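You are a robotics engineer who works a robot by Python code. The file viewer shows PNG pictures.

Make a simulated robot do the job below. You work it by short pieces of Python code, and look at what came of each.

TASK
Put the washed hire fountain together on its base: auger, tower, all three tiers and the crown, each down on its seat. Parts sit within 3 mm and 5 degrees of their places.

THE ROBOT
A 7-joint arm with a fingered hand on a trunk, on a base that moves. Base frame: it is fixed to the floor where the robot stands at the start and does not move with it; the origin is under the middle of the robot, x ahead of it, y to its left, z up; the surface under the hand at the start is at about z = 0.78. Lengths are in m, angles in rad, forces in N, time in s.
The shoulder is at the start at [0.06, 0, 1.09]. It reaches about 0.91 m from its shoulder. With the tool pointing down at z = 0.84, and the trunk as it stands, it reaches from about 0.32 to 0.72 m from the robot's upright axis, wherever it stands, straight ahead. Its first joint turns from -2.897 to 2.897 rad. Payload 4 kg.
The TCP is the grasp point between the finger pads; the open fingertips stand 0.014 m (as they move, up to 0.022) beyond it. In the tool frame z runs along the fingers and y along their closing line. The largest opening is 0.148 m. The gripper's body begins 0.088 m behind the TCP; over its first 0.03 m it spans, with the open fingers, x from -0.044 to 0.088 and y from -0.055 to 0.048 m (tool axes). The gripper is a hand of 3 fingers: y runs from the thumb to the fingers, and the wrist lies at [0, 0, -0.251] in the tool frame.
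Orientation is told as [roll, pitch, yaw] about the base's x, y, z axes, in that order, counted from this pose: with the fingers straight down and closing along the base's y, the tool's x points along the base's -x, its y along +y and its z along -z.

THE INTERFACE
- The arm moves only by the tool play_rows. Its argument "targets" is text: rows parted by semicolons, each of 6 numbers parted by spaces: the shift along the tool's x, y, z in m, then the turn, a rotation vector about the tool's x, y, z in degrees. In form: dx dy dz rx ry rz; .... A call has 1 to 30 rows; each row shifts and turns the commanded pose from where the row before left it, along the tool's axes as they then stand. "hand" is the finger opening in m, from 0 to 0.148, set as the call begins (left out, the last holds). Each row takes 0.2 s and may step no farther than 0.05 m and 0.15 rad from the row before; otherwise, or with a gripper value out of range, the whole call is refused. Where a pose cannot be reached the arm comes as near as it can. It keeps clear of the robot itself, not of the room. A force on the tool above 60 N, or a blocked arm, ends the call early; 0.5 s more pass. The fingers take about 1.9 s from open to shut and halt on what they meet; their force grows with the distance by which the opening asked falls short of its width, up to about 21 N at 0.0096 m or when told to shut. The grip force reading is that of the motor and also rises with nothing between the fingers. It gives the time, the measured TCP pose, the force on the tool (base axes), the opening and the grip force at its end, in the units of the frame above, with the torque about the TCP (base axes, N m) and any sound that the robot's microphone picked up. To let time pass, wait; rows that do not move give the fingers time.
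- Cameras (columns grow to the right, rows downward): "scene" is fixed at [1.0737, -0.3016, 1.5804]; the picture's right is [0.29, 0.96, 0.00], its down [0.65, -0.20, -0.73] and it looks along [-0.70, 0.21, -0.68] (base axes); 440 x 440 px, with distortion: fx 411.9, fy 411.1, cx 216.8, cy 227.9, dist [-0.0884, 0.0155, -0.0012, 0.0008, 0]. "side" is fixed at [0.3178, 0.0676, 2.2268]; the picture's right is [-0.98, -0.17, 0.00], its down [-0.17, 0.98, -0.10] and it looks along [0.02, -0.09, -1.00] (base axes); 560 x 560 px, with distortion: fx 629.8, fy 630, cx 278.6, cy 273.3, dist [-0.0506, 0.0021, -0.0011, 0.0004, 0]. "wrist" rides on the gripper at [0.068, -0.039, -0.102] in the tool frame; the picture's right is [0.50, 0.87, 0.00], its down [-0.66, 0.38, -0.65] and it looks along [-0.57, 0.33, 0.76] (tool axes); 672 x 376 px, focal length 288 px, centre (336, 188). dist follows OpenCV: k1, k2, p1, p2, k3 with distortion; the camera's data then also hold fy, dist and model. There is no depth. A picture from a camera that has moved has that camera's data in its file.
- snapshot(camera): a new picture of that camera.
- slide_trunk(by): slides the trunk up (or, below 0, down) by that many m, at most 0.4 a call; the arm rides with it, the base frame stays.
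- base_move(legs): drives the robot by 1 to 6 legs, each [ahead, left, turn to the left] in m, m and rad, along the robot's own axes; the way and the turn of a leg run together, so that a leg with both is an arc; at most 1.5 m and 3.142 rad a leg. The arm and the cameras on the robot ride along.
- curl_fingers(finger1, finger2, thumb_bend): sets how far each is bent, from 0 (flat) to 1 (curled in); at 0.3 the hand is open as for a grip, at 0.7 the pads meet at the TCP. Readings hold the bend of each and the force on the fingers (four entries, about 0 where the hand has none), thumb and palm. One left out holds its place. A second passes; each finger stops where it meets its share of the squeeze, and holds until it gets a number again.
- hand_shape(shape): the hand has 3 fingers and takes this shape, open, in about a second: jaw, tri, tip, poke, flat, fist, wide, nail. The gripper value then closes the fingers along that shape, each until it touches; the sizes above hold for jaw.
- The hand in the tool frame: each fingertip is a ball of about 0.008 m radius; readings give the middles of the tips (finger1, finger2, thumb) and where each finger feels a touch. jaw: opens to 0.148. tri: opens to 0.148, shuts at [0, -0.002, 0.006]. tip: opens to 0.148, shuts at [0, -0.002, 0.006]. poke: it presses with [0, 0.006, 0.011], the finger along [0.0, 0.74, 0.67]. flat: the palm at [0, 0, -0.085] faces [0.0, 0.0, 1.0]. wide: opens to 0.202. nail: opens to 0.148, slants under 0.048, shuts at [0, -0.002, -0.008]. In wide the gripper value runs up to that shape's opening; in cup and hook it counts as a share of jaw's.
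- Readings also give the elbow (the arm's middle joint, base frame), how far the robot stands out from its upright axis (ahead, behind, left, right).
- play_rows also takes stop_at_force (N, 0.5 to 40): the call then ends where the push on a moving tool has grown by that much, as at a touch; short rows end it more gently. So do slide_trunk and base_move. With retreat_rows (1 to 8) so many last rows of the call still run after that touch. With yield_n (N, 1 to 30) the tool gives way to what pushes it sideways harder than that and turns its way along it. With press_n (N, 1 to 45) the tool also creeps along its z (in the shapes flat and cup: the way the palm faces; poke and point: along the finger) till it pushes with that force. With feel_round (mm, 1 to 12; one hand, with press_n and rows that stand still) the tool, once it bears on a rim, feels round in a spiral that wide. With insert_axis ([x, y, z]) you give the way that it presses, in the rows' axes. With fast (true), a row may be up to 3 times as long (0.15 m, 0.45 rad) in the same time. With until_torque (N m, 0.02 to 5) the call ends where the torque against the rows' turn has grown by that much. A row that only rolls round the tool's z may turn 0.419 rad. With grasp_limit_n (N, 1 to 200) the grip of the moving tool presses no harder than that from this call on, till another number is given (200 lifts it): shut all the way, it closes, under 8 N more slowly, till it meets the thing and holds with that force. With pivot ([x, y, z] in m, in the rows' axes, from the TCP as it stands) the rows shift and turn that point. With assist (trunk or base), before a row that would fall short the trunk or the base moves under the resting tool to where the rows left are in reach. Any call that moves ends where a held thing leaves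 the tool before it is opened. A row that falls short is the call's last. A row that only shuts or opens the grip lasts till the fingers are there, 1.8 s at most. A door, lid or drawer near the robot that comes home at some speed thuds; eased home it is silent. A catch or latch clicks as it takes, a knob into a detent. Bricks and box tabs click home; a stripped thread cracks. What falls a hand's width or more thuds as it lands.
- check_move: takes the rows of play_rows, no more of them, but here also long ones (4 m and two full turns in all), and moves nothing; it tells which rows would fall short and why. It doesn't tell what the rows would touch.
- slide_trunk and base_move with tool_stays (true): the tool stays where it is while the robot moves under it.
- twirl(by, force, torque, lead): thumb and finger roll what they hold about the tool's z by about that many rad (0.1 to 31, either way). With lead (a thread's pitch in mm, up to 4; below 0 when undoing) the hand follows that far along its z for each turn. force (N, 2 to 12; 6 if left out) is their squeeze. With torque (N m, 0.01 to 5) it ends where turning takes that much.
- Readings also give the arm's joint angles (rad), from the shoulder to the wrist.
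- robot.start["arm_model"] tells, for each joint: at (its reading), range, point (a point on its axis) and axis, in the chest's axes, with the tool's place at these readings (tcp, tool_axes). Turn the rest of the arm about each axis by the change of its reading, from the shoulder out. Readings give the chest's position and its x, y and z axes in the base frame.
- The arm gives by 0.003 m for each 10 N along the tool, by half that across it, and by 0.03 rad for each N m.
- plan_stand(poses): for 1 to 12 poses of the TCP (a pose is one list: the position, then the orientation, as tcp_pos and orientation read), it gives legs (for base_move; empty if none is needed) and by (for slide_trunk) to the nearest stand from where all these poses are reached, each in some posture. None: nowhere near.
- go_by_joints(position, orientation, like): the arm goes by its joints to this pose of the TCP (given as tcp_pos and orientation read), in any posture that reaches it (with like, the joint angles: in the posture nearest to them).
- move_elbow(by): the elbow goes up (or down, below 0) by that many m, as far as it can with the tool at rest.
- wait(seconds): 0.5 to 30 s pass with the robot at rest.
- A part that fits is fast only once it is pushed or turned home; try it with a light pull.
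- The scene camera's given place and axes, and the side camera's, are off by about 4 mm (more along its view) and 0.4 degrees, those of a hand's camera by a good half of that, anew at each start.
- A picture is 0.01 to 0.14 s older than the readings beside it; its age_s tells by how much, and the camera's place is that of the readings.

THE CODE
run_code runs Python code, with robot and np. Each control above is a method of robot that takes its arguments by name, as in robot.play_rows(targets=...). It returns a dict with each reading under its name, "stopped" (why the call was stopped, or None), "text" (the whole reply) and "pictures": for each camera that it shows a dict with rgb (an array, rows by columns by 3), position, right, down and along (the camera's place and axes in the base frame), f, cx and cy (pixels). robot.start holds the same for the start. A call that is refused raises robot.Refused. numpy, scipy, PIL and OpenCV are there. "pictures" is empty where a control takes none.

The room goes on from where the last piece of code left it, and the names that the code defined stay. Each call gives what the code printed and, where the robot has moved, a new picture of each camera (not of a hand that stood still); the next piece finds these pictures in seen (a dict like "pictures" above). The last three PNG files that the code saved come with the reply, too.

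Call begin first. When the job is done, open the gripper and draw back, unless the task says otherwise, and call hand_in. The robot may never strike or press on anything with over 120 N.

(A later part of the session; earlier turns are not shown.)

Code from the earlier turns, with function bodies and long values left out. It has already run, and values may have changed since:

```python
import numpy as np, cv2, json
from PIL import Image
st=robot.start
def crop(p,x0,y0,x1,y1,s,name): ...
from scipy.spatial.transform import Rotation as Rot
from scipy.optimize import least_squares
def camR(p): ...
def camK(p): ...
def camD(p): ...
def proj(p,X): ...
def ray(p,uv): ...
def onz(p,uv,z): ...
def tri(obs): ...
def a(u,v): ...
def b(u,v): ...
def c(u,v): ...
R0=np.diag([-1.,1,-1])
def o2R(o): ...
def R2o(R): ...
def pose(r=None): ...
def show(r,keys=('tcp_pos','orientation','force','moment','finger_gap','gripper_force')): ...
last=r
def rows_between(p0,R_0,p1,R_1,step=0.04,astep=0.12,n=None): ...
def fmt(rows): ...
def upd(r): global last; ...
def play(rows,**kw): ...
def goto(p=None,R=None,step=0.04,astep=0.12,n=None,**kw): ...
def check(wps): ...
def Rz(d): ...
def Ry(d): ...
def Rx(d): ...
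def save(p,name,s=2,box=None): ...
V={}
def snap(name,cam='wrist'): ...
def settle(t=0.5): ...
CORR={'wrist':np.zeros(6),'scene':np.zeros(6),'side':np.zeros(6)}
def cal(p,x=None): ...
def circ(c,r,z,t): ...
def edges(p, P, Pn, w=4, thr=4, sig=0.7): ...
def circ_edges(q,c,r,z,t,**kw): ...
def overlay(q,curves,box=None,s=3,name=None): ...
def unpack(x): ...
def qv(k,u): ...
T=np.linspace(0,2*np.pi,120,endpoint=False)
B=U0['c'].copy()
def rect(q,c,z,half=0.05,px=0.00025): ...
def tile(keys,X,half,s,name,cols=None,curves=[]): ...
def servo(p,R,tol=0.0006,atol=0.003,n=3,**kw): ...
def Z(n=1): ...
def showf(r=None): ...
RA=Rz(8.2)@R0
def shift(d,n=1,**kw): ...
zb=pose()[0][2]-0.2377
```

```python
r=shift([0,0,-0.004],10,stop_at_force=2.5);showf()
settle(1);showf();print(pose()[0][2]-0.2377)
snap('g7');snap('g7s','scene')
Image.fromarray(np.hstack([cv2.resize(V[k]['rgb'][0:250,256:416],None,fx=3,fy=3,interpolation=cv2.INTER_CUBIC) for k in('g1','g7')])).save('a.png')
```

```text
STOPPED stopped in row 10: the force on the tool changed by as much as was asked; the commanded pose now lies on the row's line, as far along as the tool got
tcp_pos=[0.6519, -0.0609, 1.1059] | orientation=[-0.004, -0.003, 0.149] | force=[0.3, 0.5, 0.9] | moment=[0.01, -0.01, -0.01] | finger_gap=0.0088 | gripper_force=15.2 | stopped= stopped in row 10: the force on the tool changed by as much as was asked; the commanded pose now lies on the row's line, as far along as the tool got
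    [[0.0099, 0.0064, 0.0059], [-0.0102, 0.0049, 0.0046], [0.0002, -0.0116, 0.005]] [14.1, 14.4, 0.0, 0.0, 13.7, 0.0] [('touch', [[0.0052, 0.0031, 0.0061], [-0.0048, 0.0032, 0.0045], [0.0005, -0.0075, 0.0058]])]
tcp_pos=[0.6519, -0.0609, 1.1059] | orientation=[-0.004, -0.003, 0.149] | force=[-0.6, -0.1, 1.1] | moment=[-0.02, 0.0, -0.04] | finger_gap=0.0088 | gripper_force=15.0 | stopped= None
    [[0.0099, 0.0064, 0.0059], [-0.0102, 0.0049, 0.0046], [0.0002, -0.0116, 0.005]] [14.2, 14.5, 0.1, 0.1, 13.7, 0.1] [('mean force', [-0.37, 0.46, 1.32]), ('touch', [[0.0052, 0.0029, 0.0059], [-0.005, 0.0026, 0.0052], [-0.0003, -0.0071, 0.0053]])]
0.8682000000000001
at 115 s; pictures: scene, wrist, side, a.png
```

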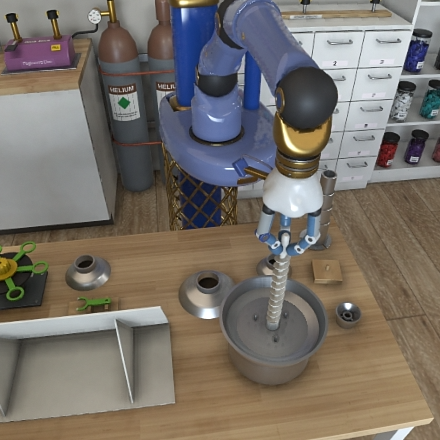

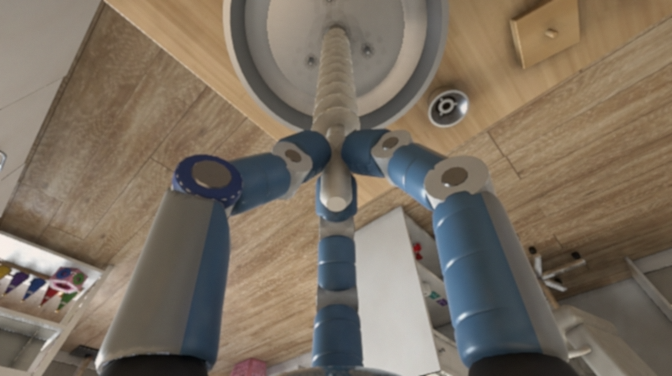

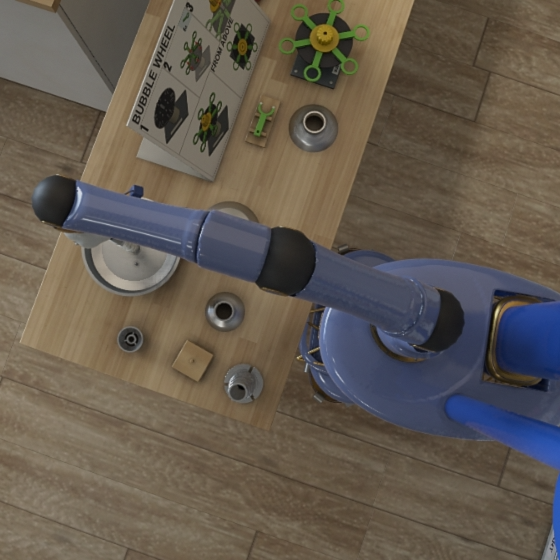

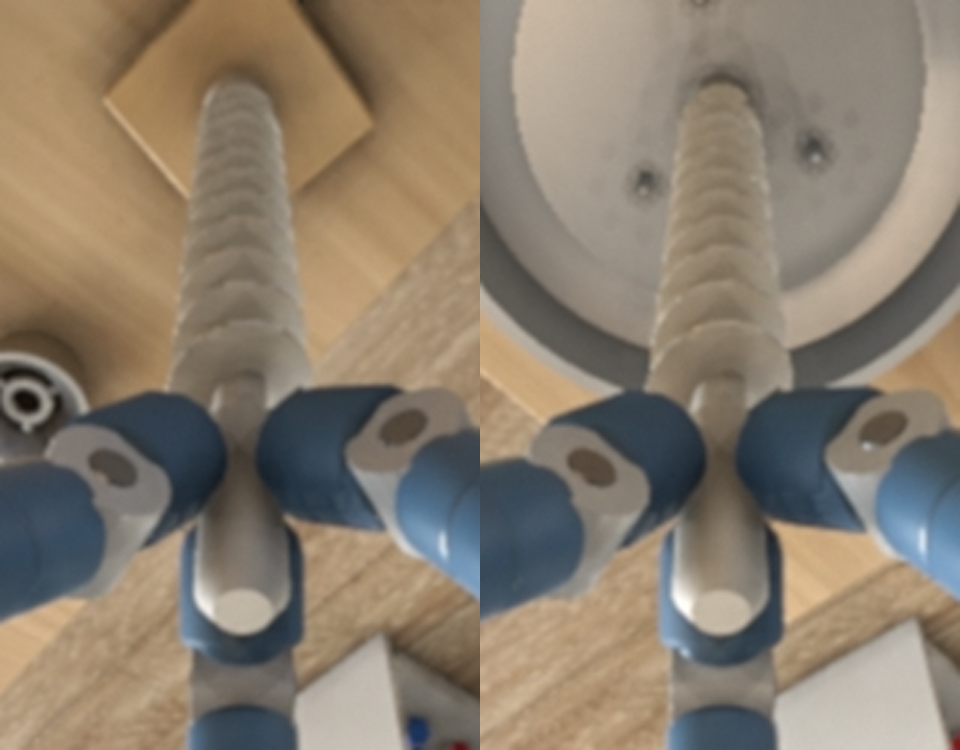

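```python
play(Z(3),hand=0.015);play(Z(5),hand=0.06);showf()
check([([B[0],B[1],1.155],RA)])
goto([B[0],B[1],1.155],RA,step=0.01);showf()
goto([B[0]-0.03,B[1],1.175],RA,step=0.01);showf()
upd(robot.hand_shape(shape='wide'));settle();snap('h0');snap('h0s','scene')
goto([0.59,-0.03,1.18],Rz(-70)@R0);settle();snap('h1');showf()
pa=tile(['h0','h1','h0s'],[B[0],B[1],1.125],20,10,'a.png',curves=[circ(B,0.0036,1.125,T[::4])])
```

```text
tcp_pos=[0.652, -0.0609, 1.1056] | orientation=[-0.004, -0.003, 0.149] | force=[-1.1, 0.7, 0.2] | moment=[0.01, 0.02, 0.01] | finger_gap=0.0591 | gripper_force=0.1 | stopped= None
    [[0.0316, 0.019, 0.0057], [-0.033, 0.0191, 0.0061], [0.0005, -0.0382, 0.006]] [0.0, 0.0, 0.0, 0.0, 0.1, 0.1] [('mean force', [0.22, 0.02, 0.23])]
every row is in reach
fingertips at the last pose, as now bent (base frame): [[0.618, -0.048, 1.15], [0.682, -0.039, 1.15], [0.657, -0.1, 1.15]]
tcp_pos=[0.6513, -0.0628, 1.1547] | orientation=[0.002, 0.006, 0.14] | force=[0.3, -0.1, 0.1] | moment=[0.01, 0.01, -0.01] | finger_gap=0.0591 | gripper_force=0.1 | stopped= None
    [[0.0316, 0.019, 0.0057], [-0.033, 0.0191, 0.0061], [0.0005, -0.0382, 0.006]] [0.0, 0.0, 0.1, 0.1, 0.0, 0.0] []
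tcp_pos=[0.6226, -0.062, 1.1758] | orientation=[-0.002, -0.005, 0.138] | force=[0.3, -0.7, -0.2] | moment=[0.0, -0.01, 0.0] | finger_gap=0.0591 | gripper_force=0.0 | stopped= None
    [[0.0316, 0.019, 0.0057], [-0.033, 0.0191, 0.0061], [0.0005, -0.0382, 0.006]] [0.0, 0.1, 0.0, 0.0, 0.0, 0.0] []
tcp_pos=[0.5917, -0.0299, 1.179] | orientation=[-0.001, 0.0, -1.217] | force=[-0.5, 0.8, -0.5] | moment=[0.04, 0.01, 0.0] | finger_gap=0.201 | gripper_force=0.1 | stopped= None
    [[0.0951, 0.0545, -0.0121], [-0.0947, 0.0546, -0.0121], [-0.0002, -0.1089, -0.0133]] [0.0, 0.1, 0.0, 0.1, 0.1, 0.0] [('mean force', [0.36, 0.11, 0.0])]
at 126 s; pictures: scene, wrist, side, a.png
```

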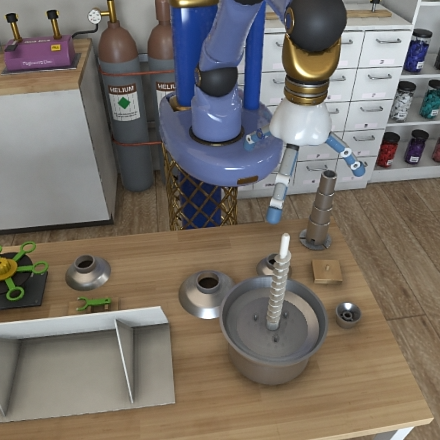

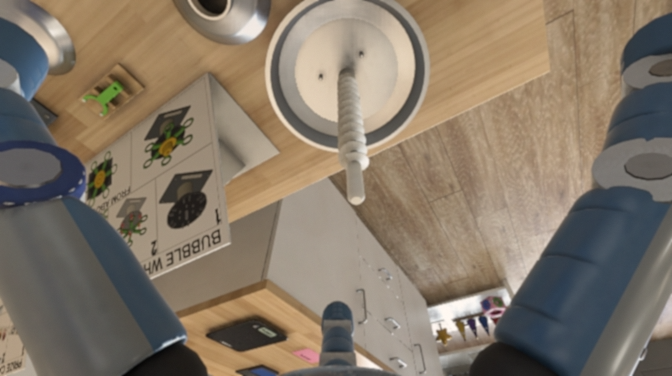

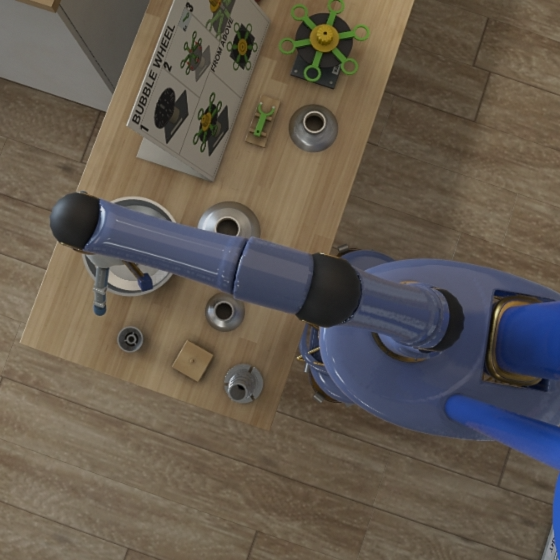

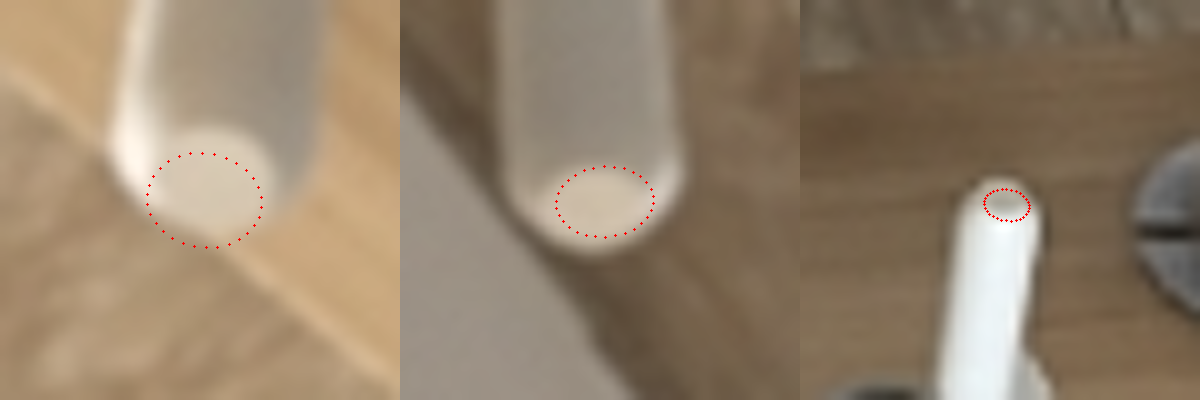

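```python
TW=np.array([0.370,0.1917])
goto([0.45,0.05,1.16],Rz(0)@R0)
goto([0.42,0.03,1.0],Rz(75)@R0,astep=0.14)
goto([0.41,0.04,0.90],Rz(75)@R0,step=0.02);settle();showf();snap('k0')
goto([0.42,0.03,1.06],Rz(75)@R0);goto([0.45,0.12,1.06],Rz(-60)@R0,astep=0.14)
goto([0.47,0.19,1.045],Rz(-200+360-360+10)@R0,astep=0.14);settle();showf();snap('k1')
goto([0.40,0.24,1.045],Rz(-130)@R0,astep=0.14);settle();showf();snap('k2')
ims=[V[f'k{i}']['rgb'] for i in range(3)]
Image.fromarray(cv2.resize(np.vstack(ims),None,fx=1.5,fy=1.5,interpolation=cv2.INTER_CUBIC)).save('a.png')
ims=[rect(cal(V[k]),TW,0.785,half=0.055) for k in ['k0','k1','k2','a1','a3','t0']]
Image.fromarray(np.vstack([np.hstack(ims[:3]),np.hstack(ims[3:])])).save('b.png')
```

```text
tcp_pos=[0.4119, 0.0407, 0.9009] | orientation=[-0.003, -0.007, 1.305] | force=[0.4, 0.3, -0.3] | moment=[-0.02, -0.01, 0.02] | finger_gap=0.201 | gripper_force=0.1 | stopped= None
    [[0.0951, 0.0545, -0.0121], [-0.0947, 0.0546, -0.0121], [-0.0002, -0.1089, -0.0133]] [0.0, 0.1, 0.0, 0.0, 0.0, 0.0] [('mean force', [-0.19, -0.02, -0.2])]
tcp_pos=[0.469, 0.19, 1.0455] | orientation=[0.0, -0.008, 2.975] | force=[-0.1, 0.4, 0.0] | moment=[0.0, 0.01, -0.01] | finger_gap=0.201 | gripper_force=0.1 | stopped= None
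    [[0.0951, 0.0545, -0.0121], [-0.0947, 0.0546, -0.0121], [-0.0002, -0.1089, -0.0133]] [0.1, 0.0, 0.1, 0.0, 0.1, 0.0] [('mean force', [0.05, -0.24, -0.07])]
tcp_pos=[0.3992, 0.2386, 1.0444] | orientation=[0.002, 0.007, -2.273] | force=[-0.2, 0.4, -0.2] | moment=[-0.02, 0.0, 0.02] | finger_gap=0.201 | gripper_force=0.1 | stopped= None
    [[0.0951, 0.0545, -0.0121], [-0.0947, 0.0546, -0.0121], [-0.0002, -0.1089, -0.0133]] [0.0, 0.1, 0.1, 0.0, 0.0, 0.0] [('mean force', [-0.09, 0.09, -0.14])]
at 145 s; pictures: scene, wrist, side, a.png, b.png
```

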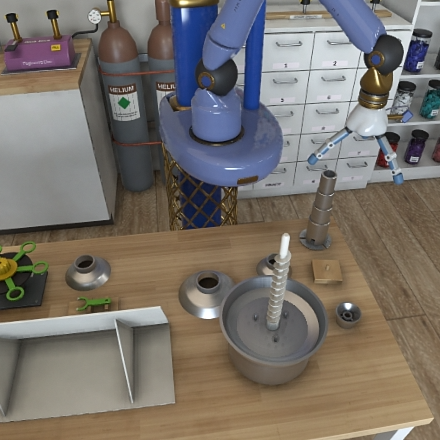

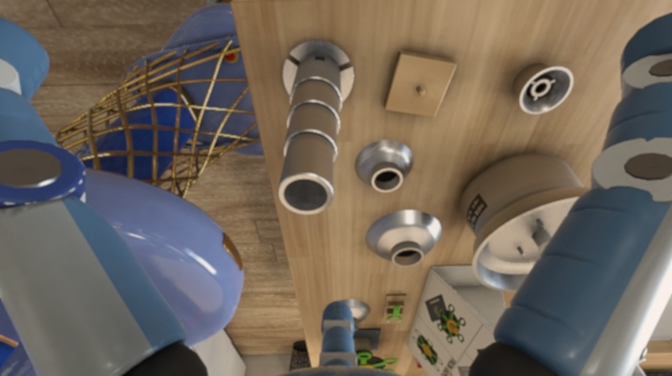

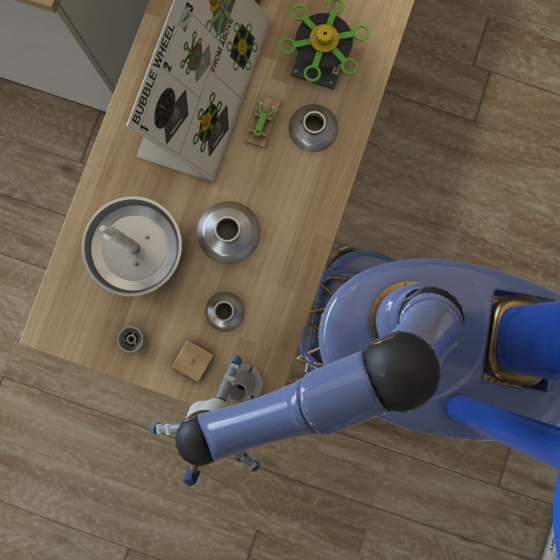

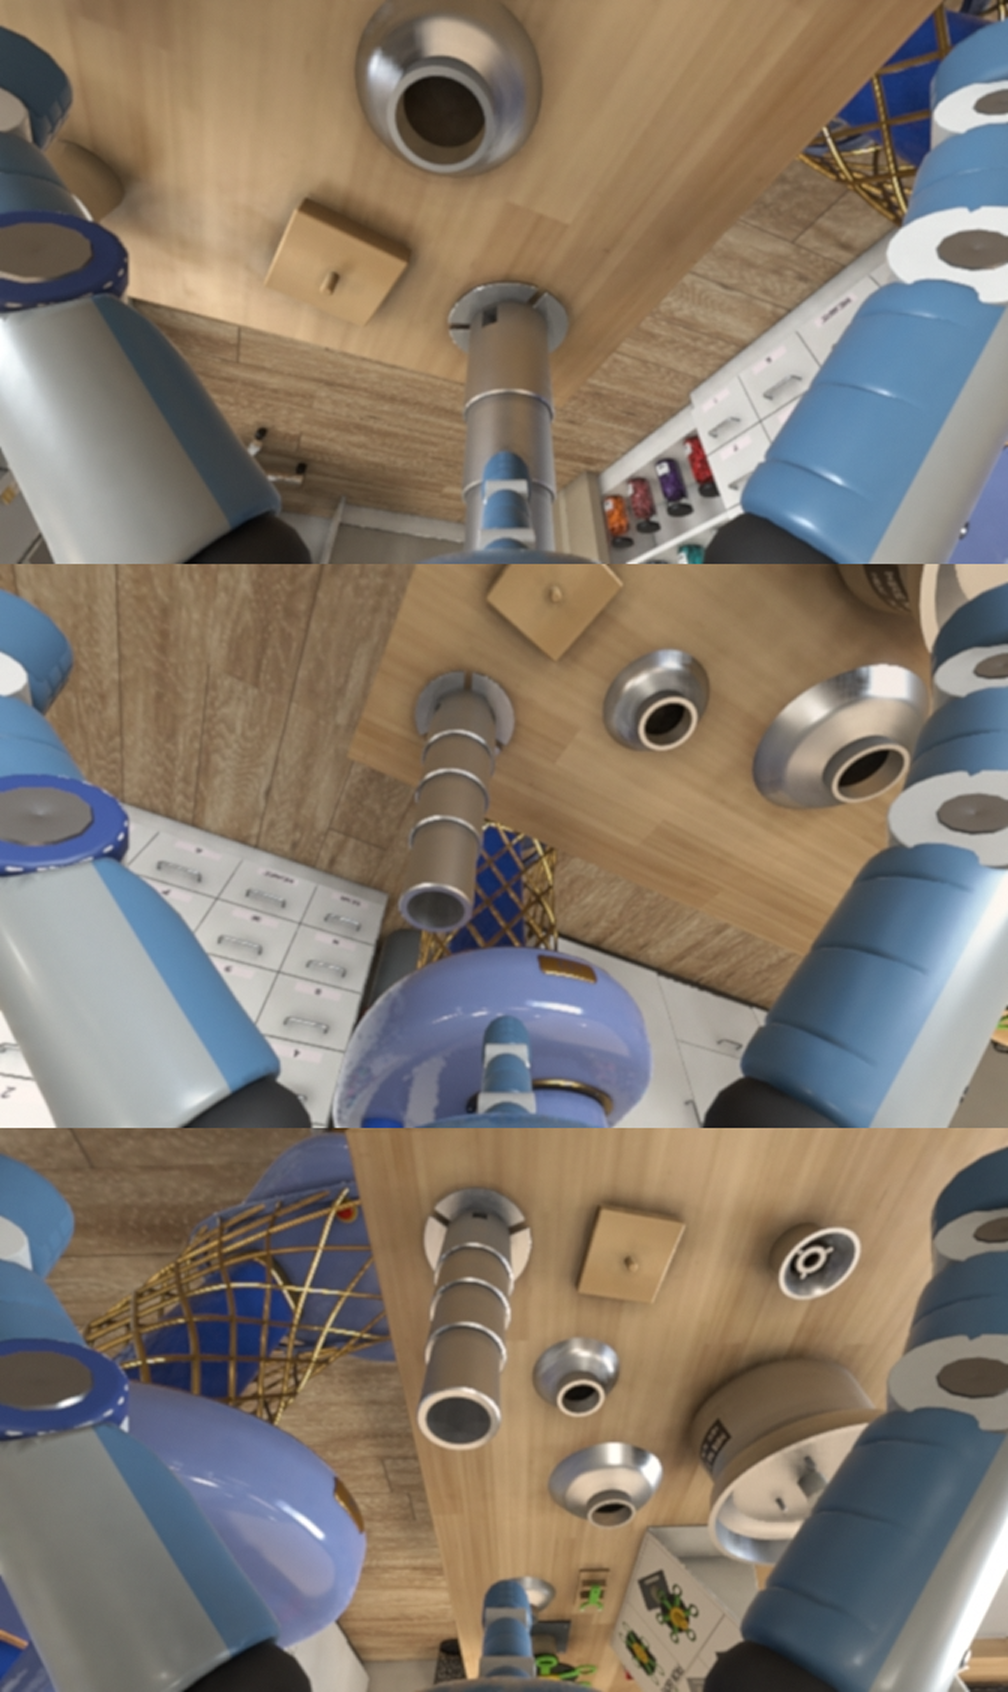

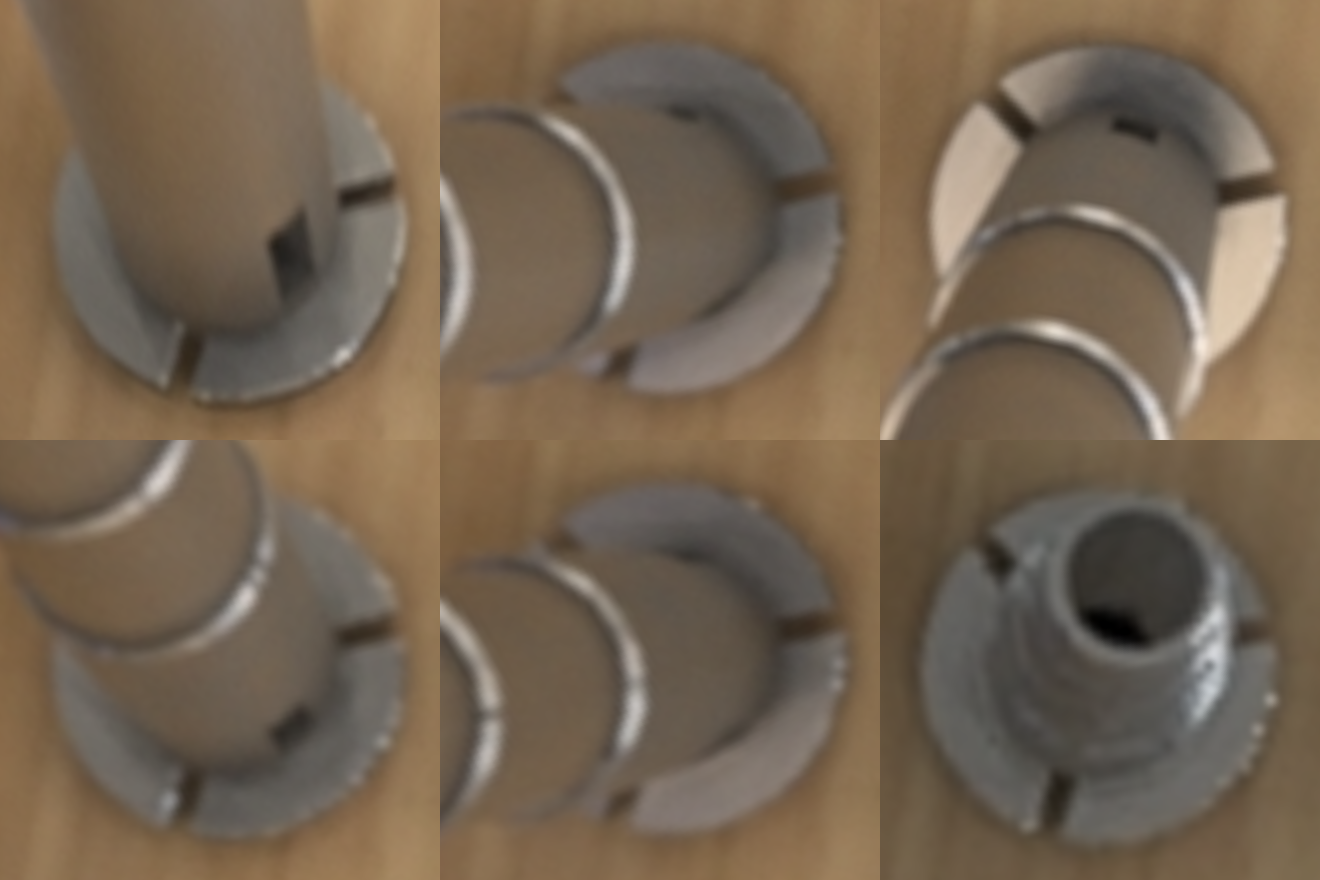

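```python
def fit_circles(keys,c,rz,half=None,ws=(3,2,1.5),thr=4,fixc=False,pvs=True):
    # half[j]: None=all, 'near'/'far' relative to camera
    Q=[V[k] for k in keys];n=len(rz);half=half or [None]*n
    x=np.r_[c,np.ravel(rz),np.zeros(6*len(keys))]
    def q_(i,x): return cal(Q[i],CORR[Q[i]['cam']]+x[2+2*n+6*i:8+2*n+6*i])
    for w in ws:
        obs=[]
        for i in range(len(keys)):
            q=q_(i,x);d=q['position'][:2]-x[:2];a0=np.arctan2(d[1],d[0])
            for j in range(n):
                t=T;cs=np.cos(T-a0)
                if half[j]=='near': t=T[cs>0.25]
                if half[j]=='far': t=T[cs<-0.1]
                t,E,N=circ_edges(q,x[:2],x[2+2*j],x[3+2*j],t,w=w,thr=thr)
                if len(t):obs.append((i,j,t,E,N))
        def res(x):
            q=[q_(i,x) for i in range(len(keys))]
            o=[((proj(q[i],circ(x[:2],x[2+2*j],x[3+2*j],t))-E)*N).sum(1)/1.0 for i,j,t,E,N in obs]
            o.append((x[2+2*n:].reshape(-1,6)/np.r_[[.0004]*3,[.001]*3]).ravel())
            if fixc:o.append((x[:2]-c)/1e-4)
            return np.concatenate(o)
        s=least_squares(res,x,loss='soft_l1',f_scale=0.5,x_scale=0.001);x=s.x
    print('c',x[:2],'rz',x[2:2+2*n].reshape(-1,2).round(4).tolist(),'med',np.median(np.abs(s.fun)).round(2))
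    return x[:2],x[2:2+2*n].reshape(-1,2),[q_(i,x) for i in range(len(keys))]
TW=np.array([0.3715,0.1913])
prof=[(0.044,0.785),(0.0275,0.862),(0.024,0.907),(0.0205,0.952),(0.0175,1.0),(0.0135,1.0)]
pk=tile(['k0','k1','k2'],[TW[0],TW[1],0.9],110,3,'a.png',curves=[circ(TW,r_,z_,T[::2]) for r_,z_ in prof])
pk2=tile(['s0'],[TW[0],TW[1],0.9],55,9,'b.png',curves=[circ(TW,r_,z_,T[::2]) for r_,z_ in prof])
for uv in [(330,196),(140,190),(108,228),(400,181),(160,160)]: print(uv,onz(cal(V['s0']),uv,0))
```

```text
(330, 196) [-0.6187  0.9297  0.    ]
(140, 190) [-1.0175 -0.1787  0.    ]
(108, 228) [-0.7233 -0.4076  0.    ]
(400, 181) [-0.6271  1.4485  0.    ]
(160, 160) [-1.3106  0.0048  0.    ]
at 145 s; pictures: a.png, b.png
```

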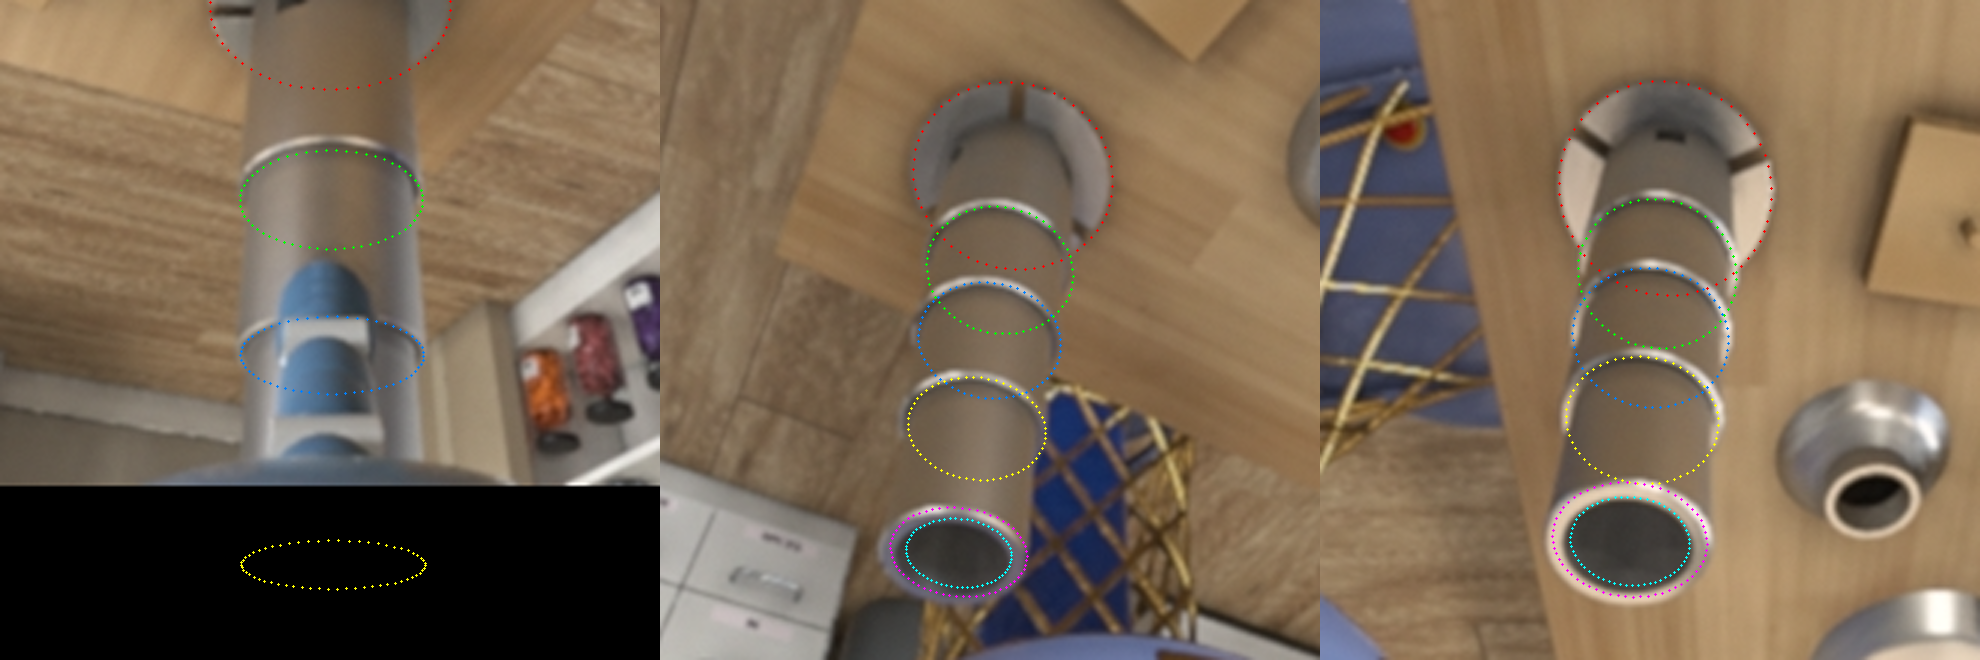

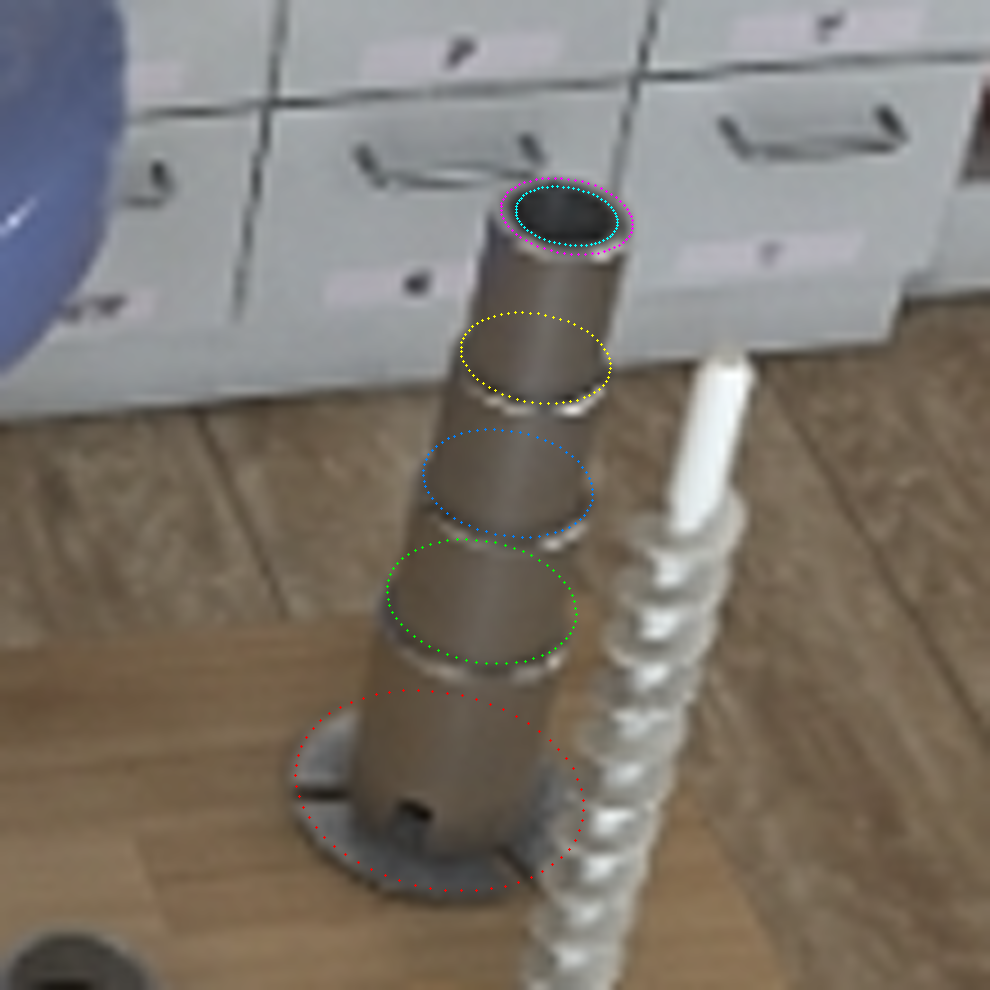

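```python
c_,rz_,Qs=fit_circles(['k0','k1','k2','a1','a2','a3'],TW,[(0.044,0.785),(0.014,0.999)],half=[None,None],ws=(2,1.5,1.5))
def RH(al,pitch=0):
    al=np.radians(al);z=np.array([np.cos(al),np.sin(al),0]);x=np.array([0,0,1.]);R=np.c_[x,np.cross(z,x),z]
    return R@Ry(-pitch)
print(RH(0,90),Rz(180)@R0)
goto([0.42,0.20,1.17],Rz(-150)@R0)
upd(robot.base_move(legs=[[-0.24,0,0]]));print(last['text'])
Rp=RH(28);Rb=RH(28-24.75)
check([([0.25,0.17,1.17],RH(28,45)),([0.37,0.19,1.15],Rp),([0.37,0.19,0.926],Rp),([0.37,0.19,1.15],Rp),([0.55,0.05,1.29],Rb),([0.65,-0.06,1.29],Rb),([0.65,-0.06,1.01],Rb),([0.55,-0.06,1.01],Rb)])
```

```text
c [0.3711 0.1916] rz [[0.044, 0.7837], [0.0147, 1.001]] med 0.24
[[ 1.  0.  0.]
 [ 0. -1.  0.]
 [ 0.  0. -1.]] [[ 1. -0.  0.]
 [-0. -1.  0.]
 [ 0.  0. -1.]]
clock: 148.0
tcp_pos: [0.1835, 0.2019, 1.1703]
orientation: [0.001, -0.001, -2.618]
force: [-1.1, 0.2, 0.1]
moment: [0.03, -0.01, 0.01]
finger_gap: 0.201
gripper_force: 0.1
shape: wide
bend: [0.05, 0.05, 0.0]
finger forces: [0.1, 0.0, 0.0, 0.0, 0.0, 0.0]
fingertips: [[0.0951, 0.0545, -0.0121], [-0.0947, 0.0546, -0.0121], [-0.0002, -0.1089, -0.0133]]
joint angles: [-0.723, 0.176, -0.246, 1.676, 0.045, 1.297, 1.515]
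elbow: [-0.1008, 0.056, 1.4771]
trunk travel left (down, up): [-0.585, 0.005]
robot x, y, heading: [-0.2376, -0.0002, 0.003]
stands out: [0.543, 0.322, 0.309, 0.264]
chest position: [-0.2363, 0.0008, 1.1499]
chest axes: [[1.0, 0.0, -0.0003], [0.0, 1.0, -0.0001], [0.0003, 0.0001, 1.0]]
every row is in reach
fingertips at the last pose, as now bent (base frame): [[0.542, -0.116, 1.105], [0.541, -0.116, 0.915], [0.53, 0.047, 1.01]]
at 148 s; pictures: scene, wrist, side
```

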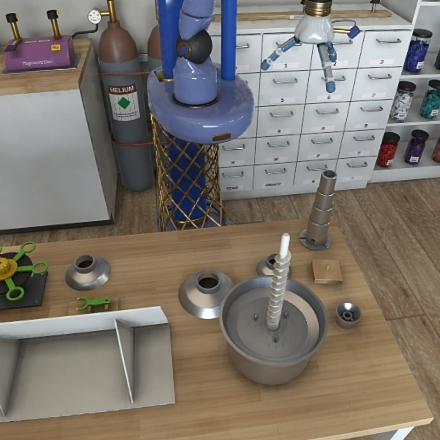

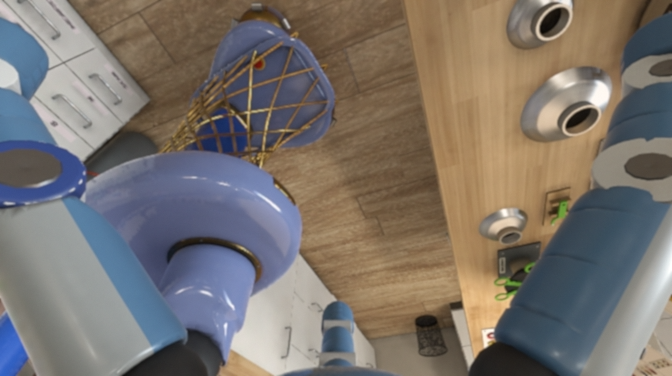

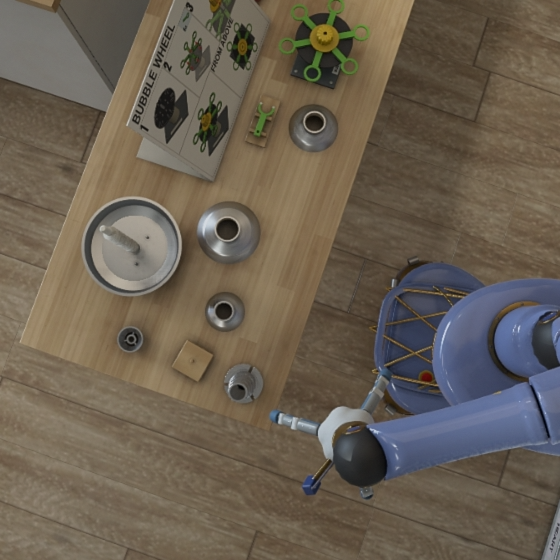

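```python
TW=np.array([0.3711,0.1915]);ZG=0.934
def tcp_for(R,axis_xy,z,yc=-0.008,zc=0.006): return np.r_[axis_xy,z]-R@np.array([0,yc,zc])
Pg=tcp_for(Rp,TW,ZG);print(Pg)
upd(robot.hand_shape(shape='jaw'))
play(Z(1),grasp_limit_n=200)
goto([0.25,0.17,1.17],RH(28,45),astep=0.12);goto(Pg-0.06*Rp[:,2]+[0,0,0.2],Rp,astep=0.12);show(last);print(last['joint angles'],last['elbow'])
def bend_of(rho): return 0.3+(0.082-rho)/0.185
def curl(r1=None,r2=None,rt=None,n=1):
    kw={k:float(np.clip(bend_of(v),0,1)) for k,v in (('finger1',r1),('finger2',r2),('thumb_bend',rt)) if v is not None}
    for i in range(n): upd(robot.curl_fingers(**kw))
    return last
for i in range(3):
    curl(0.042,0.054,0.040);print(last['bend'],last['fingertips'],np.linalg.norm(np.array(last['fingertips'])[:,:2],axis=1))
settle(1);print(last['bend'],last['fingertips'],np.linalg.norm(np.array(last['fingertips'])[:,:2],axis=1))
curl(0.075,0.082,0.075,2)
goto(Pg-0.06*Rp[:,2],Rp,step=0.025);servo(Pg-0.06*Rp[:,2],Rp);showf();print(last['joint angles'],last['elbow'])
snap('m0')
prof=[(0.044,0.784),(0.028,0.857),(0.025,0.903),(0.022,0.949),(0.019,0.999),(0.0145,1.0)]
overlay(cal(V['m0']),[circ(TW,r_,z_,T[::2]) for r_,z_ in prof],s=2,name='a.png');
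```

```text
[0.3696 0.1816 0.934 ]
tcp_pos=[0.3162, 0.1535, 1.135] | orientation=[0.117, 1.565, -2.536] | force=[-0.6, -0.5, 0.0] | moment=[0.02, 0.02, -0.01] | finger_gap=0.1476 | gripper_force=0.1 | stopped= None
[-2.161, -1.037, -1.866, 2.508, -0.276, -1.04, 0.698] [0.0182, -0.2263, 1.3114]
[0.45, 0.41, 0.37] [[0.0464, 0.026, 0.0092], [-0.053, 0.0313, 0.0072], [-0.0002, -0.0576, 0.0101]] [0.0532 0.0616 0.0576]
[0.51, 0.45, 0.52] [[0.0378, 0.0227, 0.0062], [-0.0483, 0.0269, 0.0061], [-0.0001, -0.0408, 0.0057]] [0.0441 0.0553 0.0408]
[0.51, 0.45, 0.52] [[0.0381, 0.0216, 0.0057], [-0.0483, 0.0269, 0.0061], [-0.0001, -0.0408, 0.0057]] [0.0438 0.0553 0.0408]
[0.51, 0.45, 0.52] [[0.0381, 0.0216, 0.0057], [-0.0483, 0.0269, 0.0061], [-0.0001, -0.0408, 0.0057]] [0.0438 0.0553 0.0408]
tcp_pos=[0.3171, 0.1547, 0.9337] | orientation=[2.766, 1.57, 0.113] | force=[0.7, 0.0, -0.4] | moment=[0.03, 0.03, -0.01] | finger_gap=0.1176 | gripper_force=0.0 | stopped= None
    [[0.066, 0.0376, 0.0061], [-0.0711, 0.0407, 0.0057], [0.0003, -0.0773, 0.0065]] [0.0, 0.1, 0.1, 0.0, 0.0, 0.0] [('mean force', [0.19, -0.04, -0.29])]
[-2.478, -1.45, -2.463, 2.241, -0.775, -1.34, 0.771] [0.1071, -0.1913, 1.1673]
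at 166 s; pictures: scene, wrist, side, a.png
```

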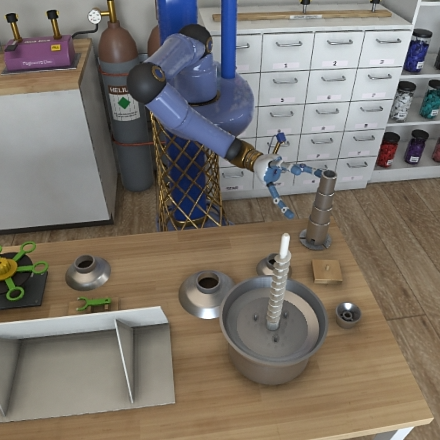

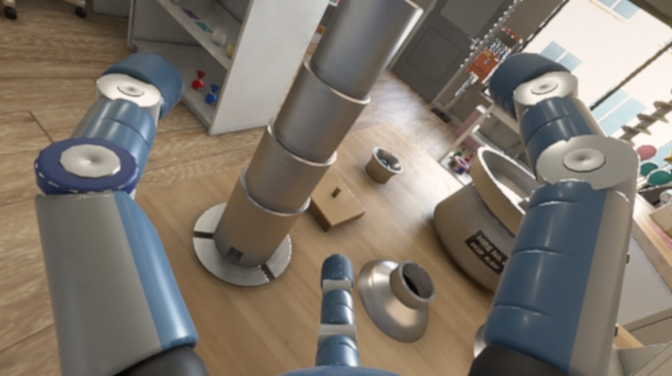

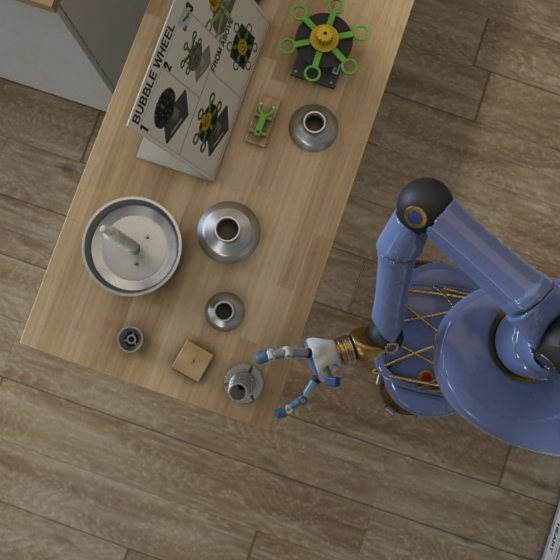

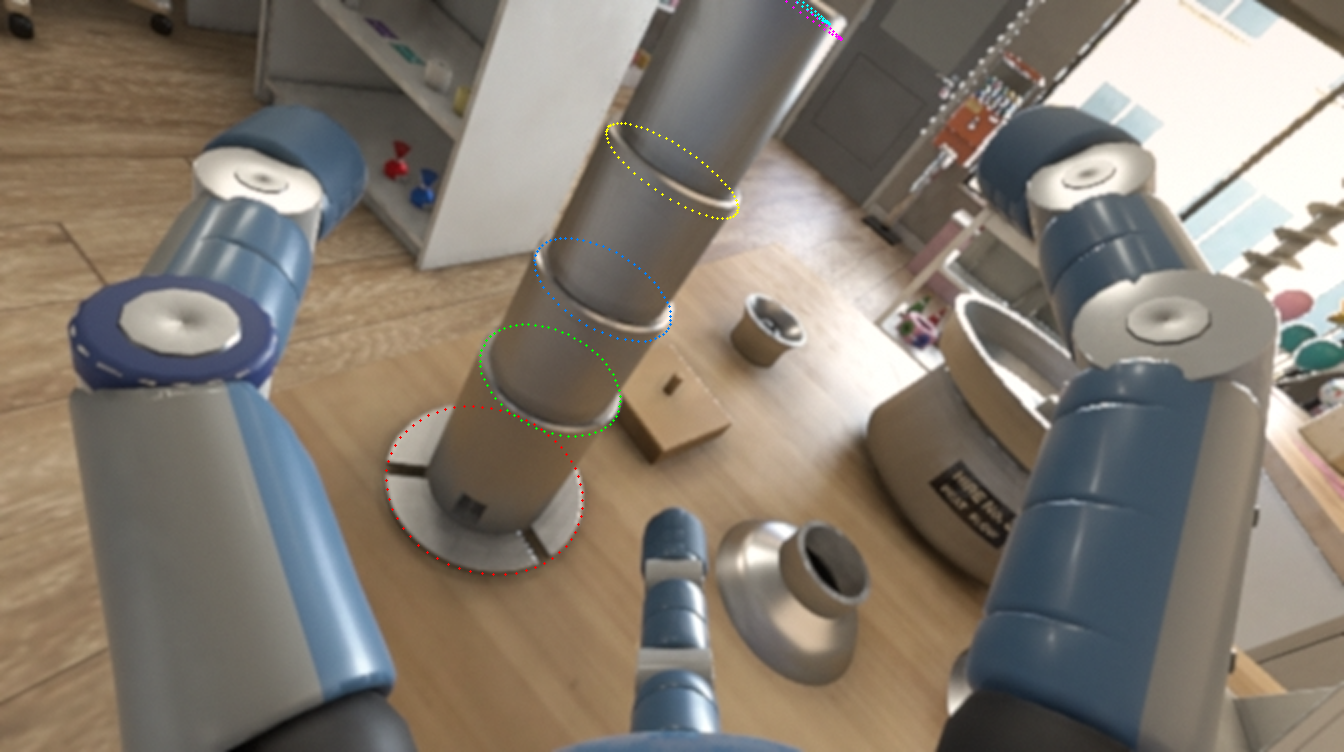

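```python
AM=st['arm_model'];q_at=np.array(AM['at']);QR=np.array(AM['range']);PT=np.array(AM['point']);AX=np.array(AM['axis']);AX/=np.linalg.norm(AX,axis=1)[:,None]
def chest(r=None):
    r=r or last;return np.array(r['chest position']),np.array(r['chest axes']).T
def fk(q,ch=None):
    cp,cR=ch or chest();R=np.eye(3);t=np.zeros(3);pts=[]
    for i in range(7):
        pts.append(R@PT[i]+t)
        Ri=Rot.from_rotvec(AX[i]*(q[i]-q_at[i])).as_matrix();t=R@(PT[i]-Ri@PT[i])+t;R=R@Ri
    return cp+cR@(R@np.array(AM['tcp'])+t),cR@R@np.array(AM['tool_axes']).T,cp+np.array(pts)@cR.T
p_,R_,pts=fk(last['joint angles']);print(p_,pose()[0],Rot.from_matrix(R_.T@pose()[1]).as_rotvec(),pts[3])
def ik(p,R,q0,ch=None,w=0.02):
    q0=np.array(q0,float)
    def f(q):
        a_,b_,_=fk(q,ch);return np.r_[(a_-p)*10,Rot.from_matrix(R.T@b_).as_rotvec()*2,w*(q-q0)]
    s=least_squares(f,np.clip(q0,QR[:,0]+1e-3,QR[:,1]-1e-3),bounds=(QR[:,0],QR[:,1]));return s.x,np.linalg.norm(s.fun[:6])
q=[-0.2,0.6,0,2.2,0,-1.2,1.4]
for p,R in [(Pg-0.06*Rp[:,2]+[0,0,0.1],Rp),(Pg-0.06*Rp[:,2],Rp),(Pg,Rp),(Pg+[0,0,0.15],Rp),([0.5,0.08,1.2],RH(15)),([0.55,0.05,1.29],Rb),([0.646,-0.07,1.29],Rb),([0.646,-0.07,1.15],Rb),([0.646,-0.07,1.025],Rb),([0.55,-0.07,1.025],Rb)]:
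    q,e=ik(np.array(p),R,q);print(np.round(p,3),q.round(2),round(e,4),fk(q)[2][3].round(3))
```

```text
[0.316  0.1528 0.9346] [0.3171 0.1547 0.9337] [-0.0006  0.0003  0.0029] [ 0.1022 -0.1909  1.1687]
[0.317 0.153 1.034] [-0.12  0.82  0.02  2.42 -0.36 -1.66  1.53] 0.0002 [0.091 0.032 1.359]
[0.317 0.153 0.934] [-0.12  1.16  0.01  2.24 -0.37 -1.81  1.47] 0.0001 [0.143 0.039 1.256]
[0.37  0.182 0.934] [-0.15  1.15  0.05  2.07 -0.32 -1.64  1.5 ] 0.0001 [0.141 0.049 1.259]
[0.37  0.182 1.084] [-0.14  0.68  0.06  2.29 -0.31 -1.39  1.59] 0.0002 [0.059 0.035 1.396]
[0.5  0.08 1.2 ] [-0.04  0.53  0.    1.92 -0.29 -0.91  1.75] 0.0002 [0.025 0.006 1.427]
[0.55 0.05 1.29] [-0.14  0.48 -0.09  1.67  0.02 -0.58  1.6 ] 0.0003 [0.01  0.023 1.437]
[ 0.646 -0.07   1.29 ] [ 0.21  0.79  0.13  1.14 -0.5  -0.38  1.94] 0.0009 [ 0.081 -0.053  1.368]
[ 0.646 -0.07   1.15 ] [ 0.18  0.98  0.07  1.24 -0.33 -0.66  1.78] 0.0002 [ 0.117 -0.053  1.315]
[ 0.646 -0.07   1.025] [ 0.18  1.23  0.06  1.15 -0.29 -0.82  1.72] 0.0001 [ 0.147 -0.057  1.233]
[ 0.55  -0.07   1.025] [ 0.21  1.03  0.05  1.65 -0.27 -1.11  1.65] 0.0002 [ 0.123 -0.064  1.298]
at 166 s; pictures: none, as the robot has not moved
```

```python
Ph=np.array([0.30,0.14,1.30])
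goto(Pg-0.07*Rp[:,2]+[0,0,0.2],Rp);goto(Ph,Rp);settle();print(last['joint angles'],last['elbow'])
qn,e=ik(Ph,Rp,[-0.12,0.0,0,2.3,-0.4,-0.9,1.6]);print(qn,e)
q0=np.array(last['joint angles'])
for s_ in np.linspace(0,1,9):
    p_,R_,pts=fk(q0+(qn-q0)*s_);print(p_.round(3),R_[:,2].round(2),pts[3].round(3))
```

```text
[-1.566, -0.557, -1.196, 2.431, -0.089, -0.609, 1.129] [-0.1436, -0.1679, 1.4434]
[-0.1388 -0.1354 -0.0492  2.4327 -0.5664 -0.8089  1.9772] 0.0002627005884823159
[0.3   0.141 1.3  ] [ 0.88  0.47 -0.  ] [-0.144 -0.166  1.442]
[0.294 0.13  1.333] [0.89 0.44 0.07] [-0.173 -0.15   1.453]
[0.287 0.126 1.355] [0.9  0.43 0.12] [-0.195 -0.128  1.462]
[0.282 0.127 1.367] [0.9  0.42 0.14] [-0.21  -0.104  1.47 ]
[0.28  0.131 1.369] [0.89 0.43 0.14] [-0.218 -0.079  1.476]
[0.282 0.135 1.361] [0.89 0.44 0.13] [-0.219 -0.054  1.481]
[0.287 0.139 1.346] [0.89 0.45 0.09] [-0.213 -0.033  1.484]
[0.293 0.141 1.325] [0.89 0.46 0.05] [-0.201 -0.015  1.487]
[0.3  0.14 1.3 ] [0.88 0.47 0.  ] [-0.186 -0.003  1.488]
at 170 s; pictures: scene, wrist, side
```

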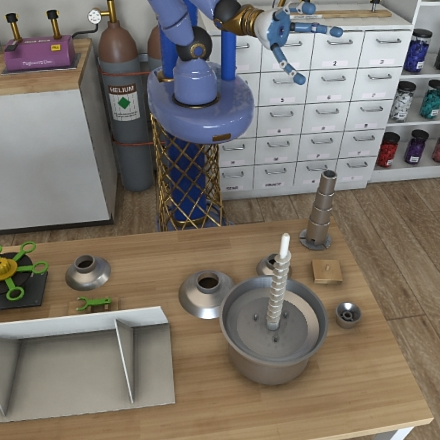

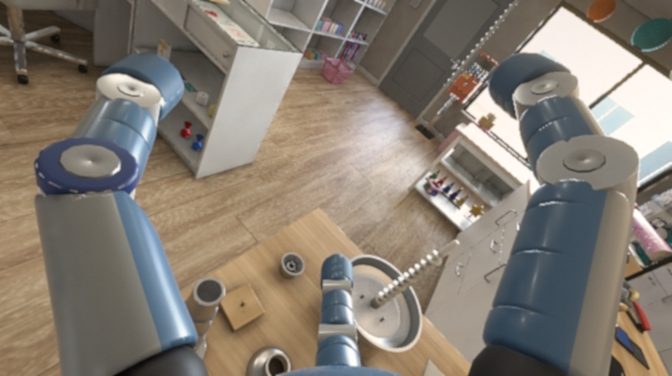

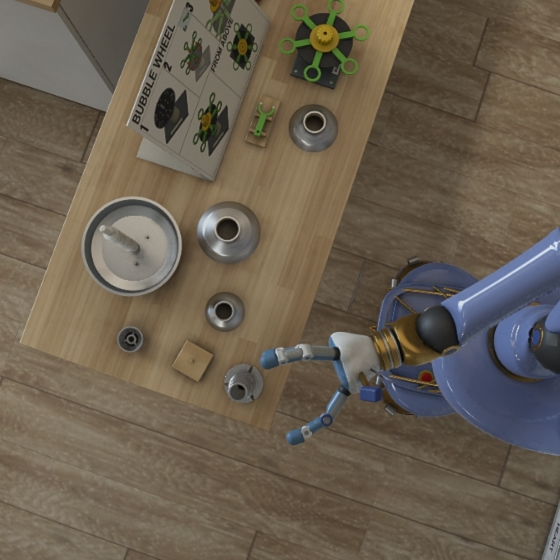

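```python
Ph=np.array([0.39,0.19,1.24])
qn,e=ik(Ph,Rp,[-0.15,0.3,0,2.2,-0.4,-0.9,1.7]);print(qn,e)
upd(robot.go_by_joints(position=Ph.tolist(),orientation=R2o(Rp).tolist(),like=qn.tolist()));show(last);print(last['joint angles'],last['elbow'])
goto(Pg-0.045*Rp[:,2]+[0,0,0.17],Rp,step=0.025);print(last['joint angles'],last['elbow'])
goto(Pg-0.05*Rp[:,2],Rp,step=0.02);showf();print(last['joint angles'],last['elbow'])
```

```text
[-0.1692  0.2516  0.0401  2.1995 -0.3589 -0.9094  1.7868] 2.0606679696151273e-05
solution.py:74: UserWarning: Gimbal lock detected. Setting third angle to zero since it is not possible to uniquely determine all angles.
tcp_pos=[0.3897, 0.1904, 1.2394] | orientation=[-0.854, 1.569, 2.773] | force=[-0.6, 0.2, -0.1] | moment=[-0.02, -0.01, 0.02] | finger_gap=0.1176 | gripper_force=0.0 | stopped= None
[-0.188, 0.251, 0.019, 2.201, -0.358, -0.909, 1.792] [-0.0589, 0.0241, 1.4673]
[-0.14, 0.543, 0.003, 2.449, -0.356, -1.431, 1.616] [0.0249, 0.0297, 1.4184]
tcp_pos=[0.3256, 0.1589, 0.934] | orientation=[-0.951, 1.568, 2.681] | force=[-0.5, -0.9, -0.7] | moment=[0.02, 0.04, 0.01] | finger_gap=0.1176 | gripper_force=0.0 | stopped= None
    [[0.066, 0.0376, 0.0061], [-0.0711, 0.0407, 0.0057], [0.0003, -0.0773, 0.0065]] [0.0, 0.0, 0.0, 0.0, 0.0, 0.1] []
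[-0.11, 1.136, 0.026, 2.231, -0.379, -1.77, 1.47] [0.1413, 0.0371, 1.2554]
at 177 s; pictures: scene, wrist, side
```

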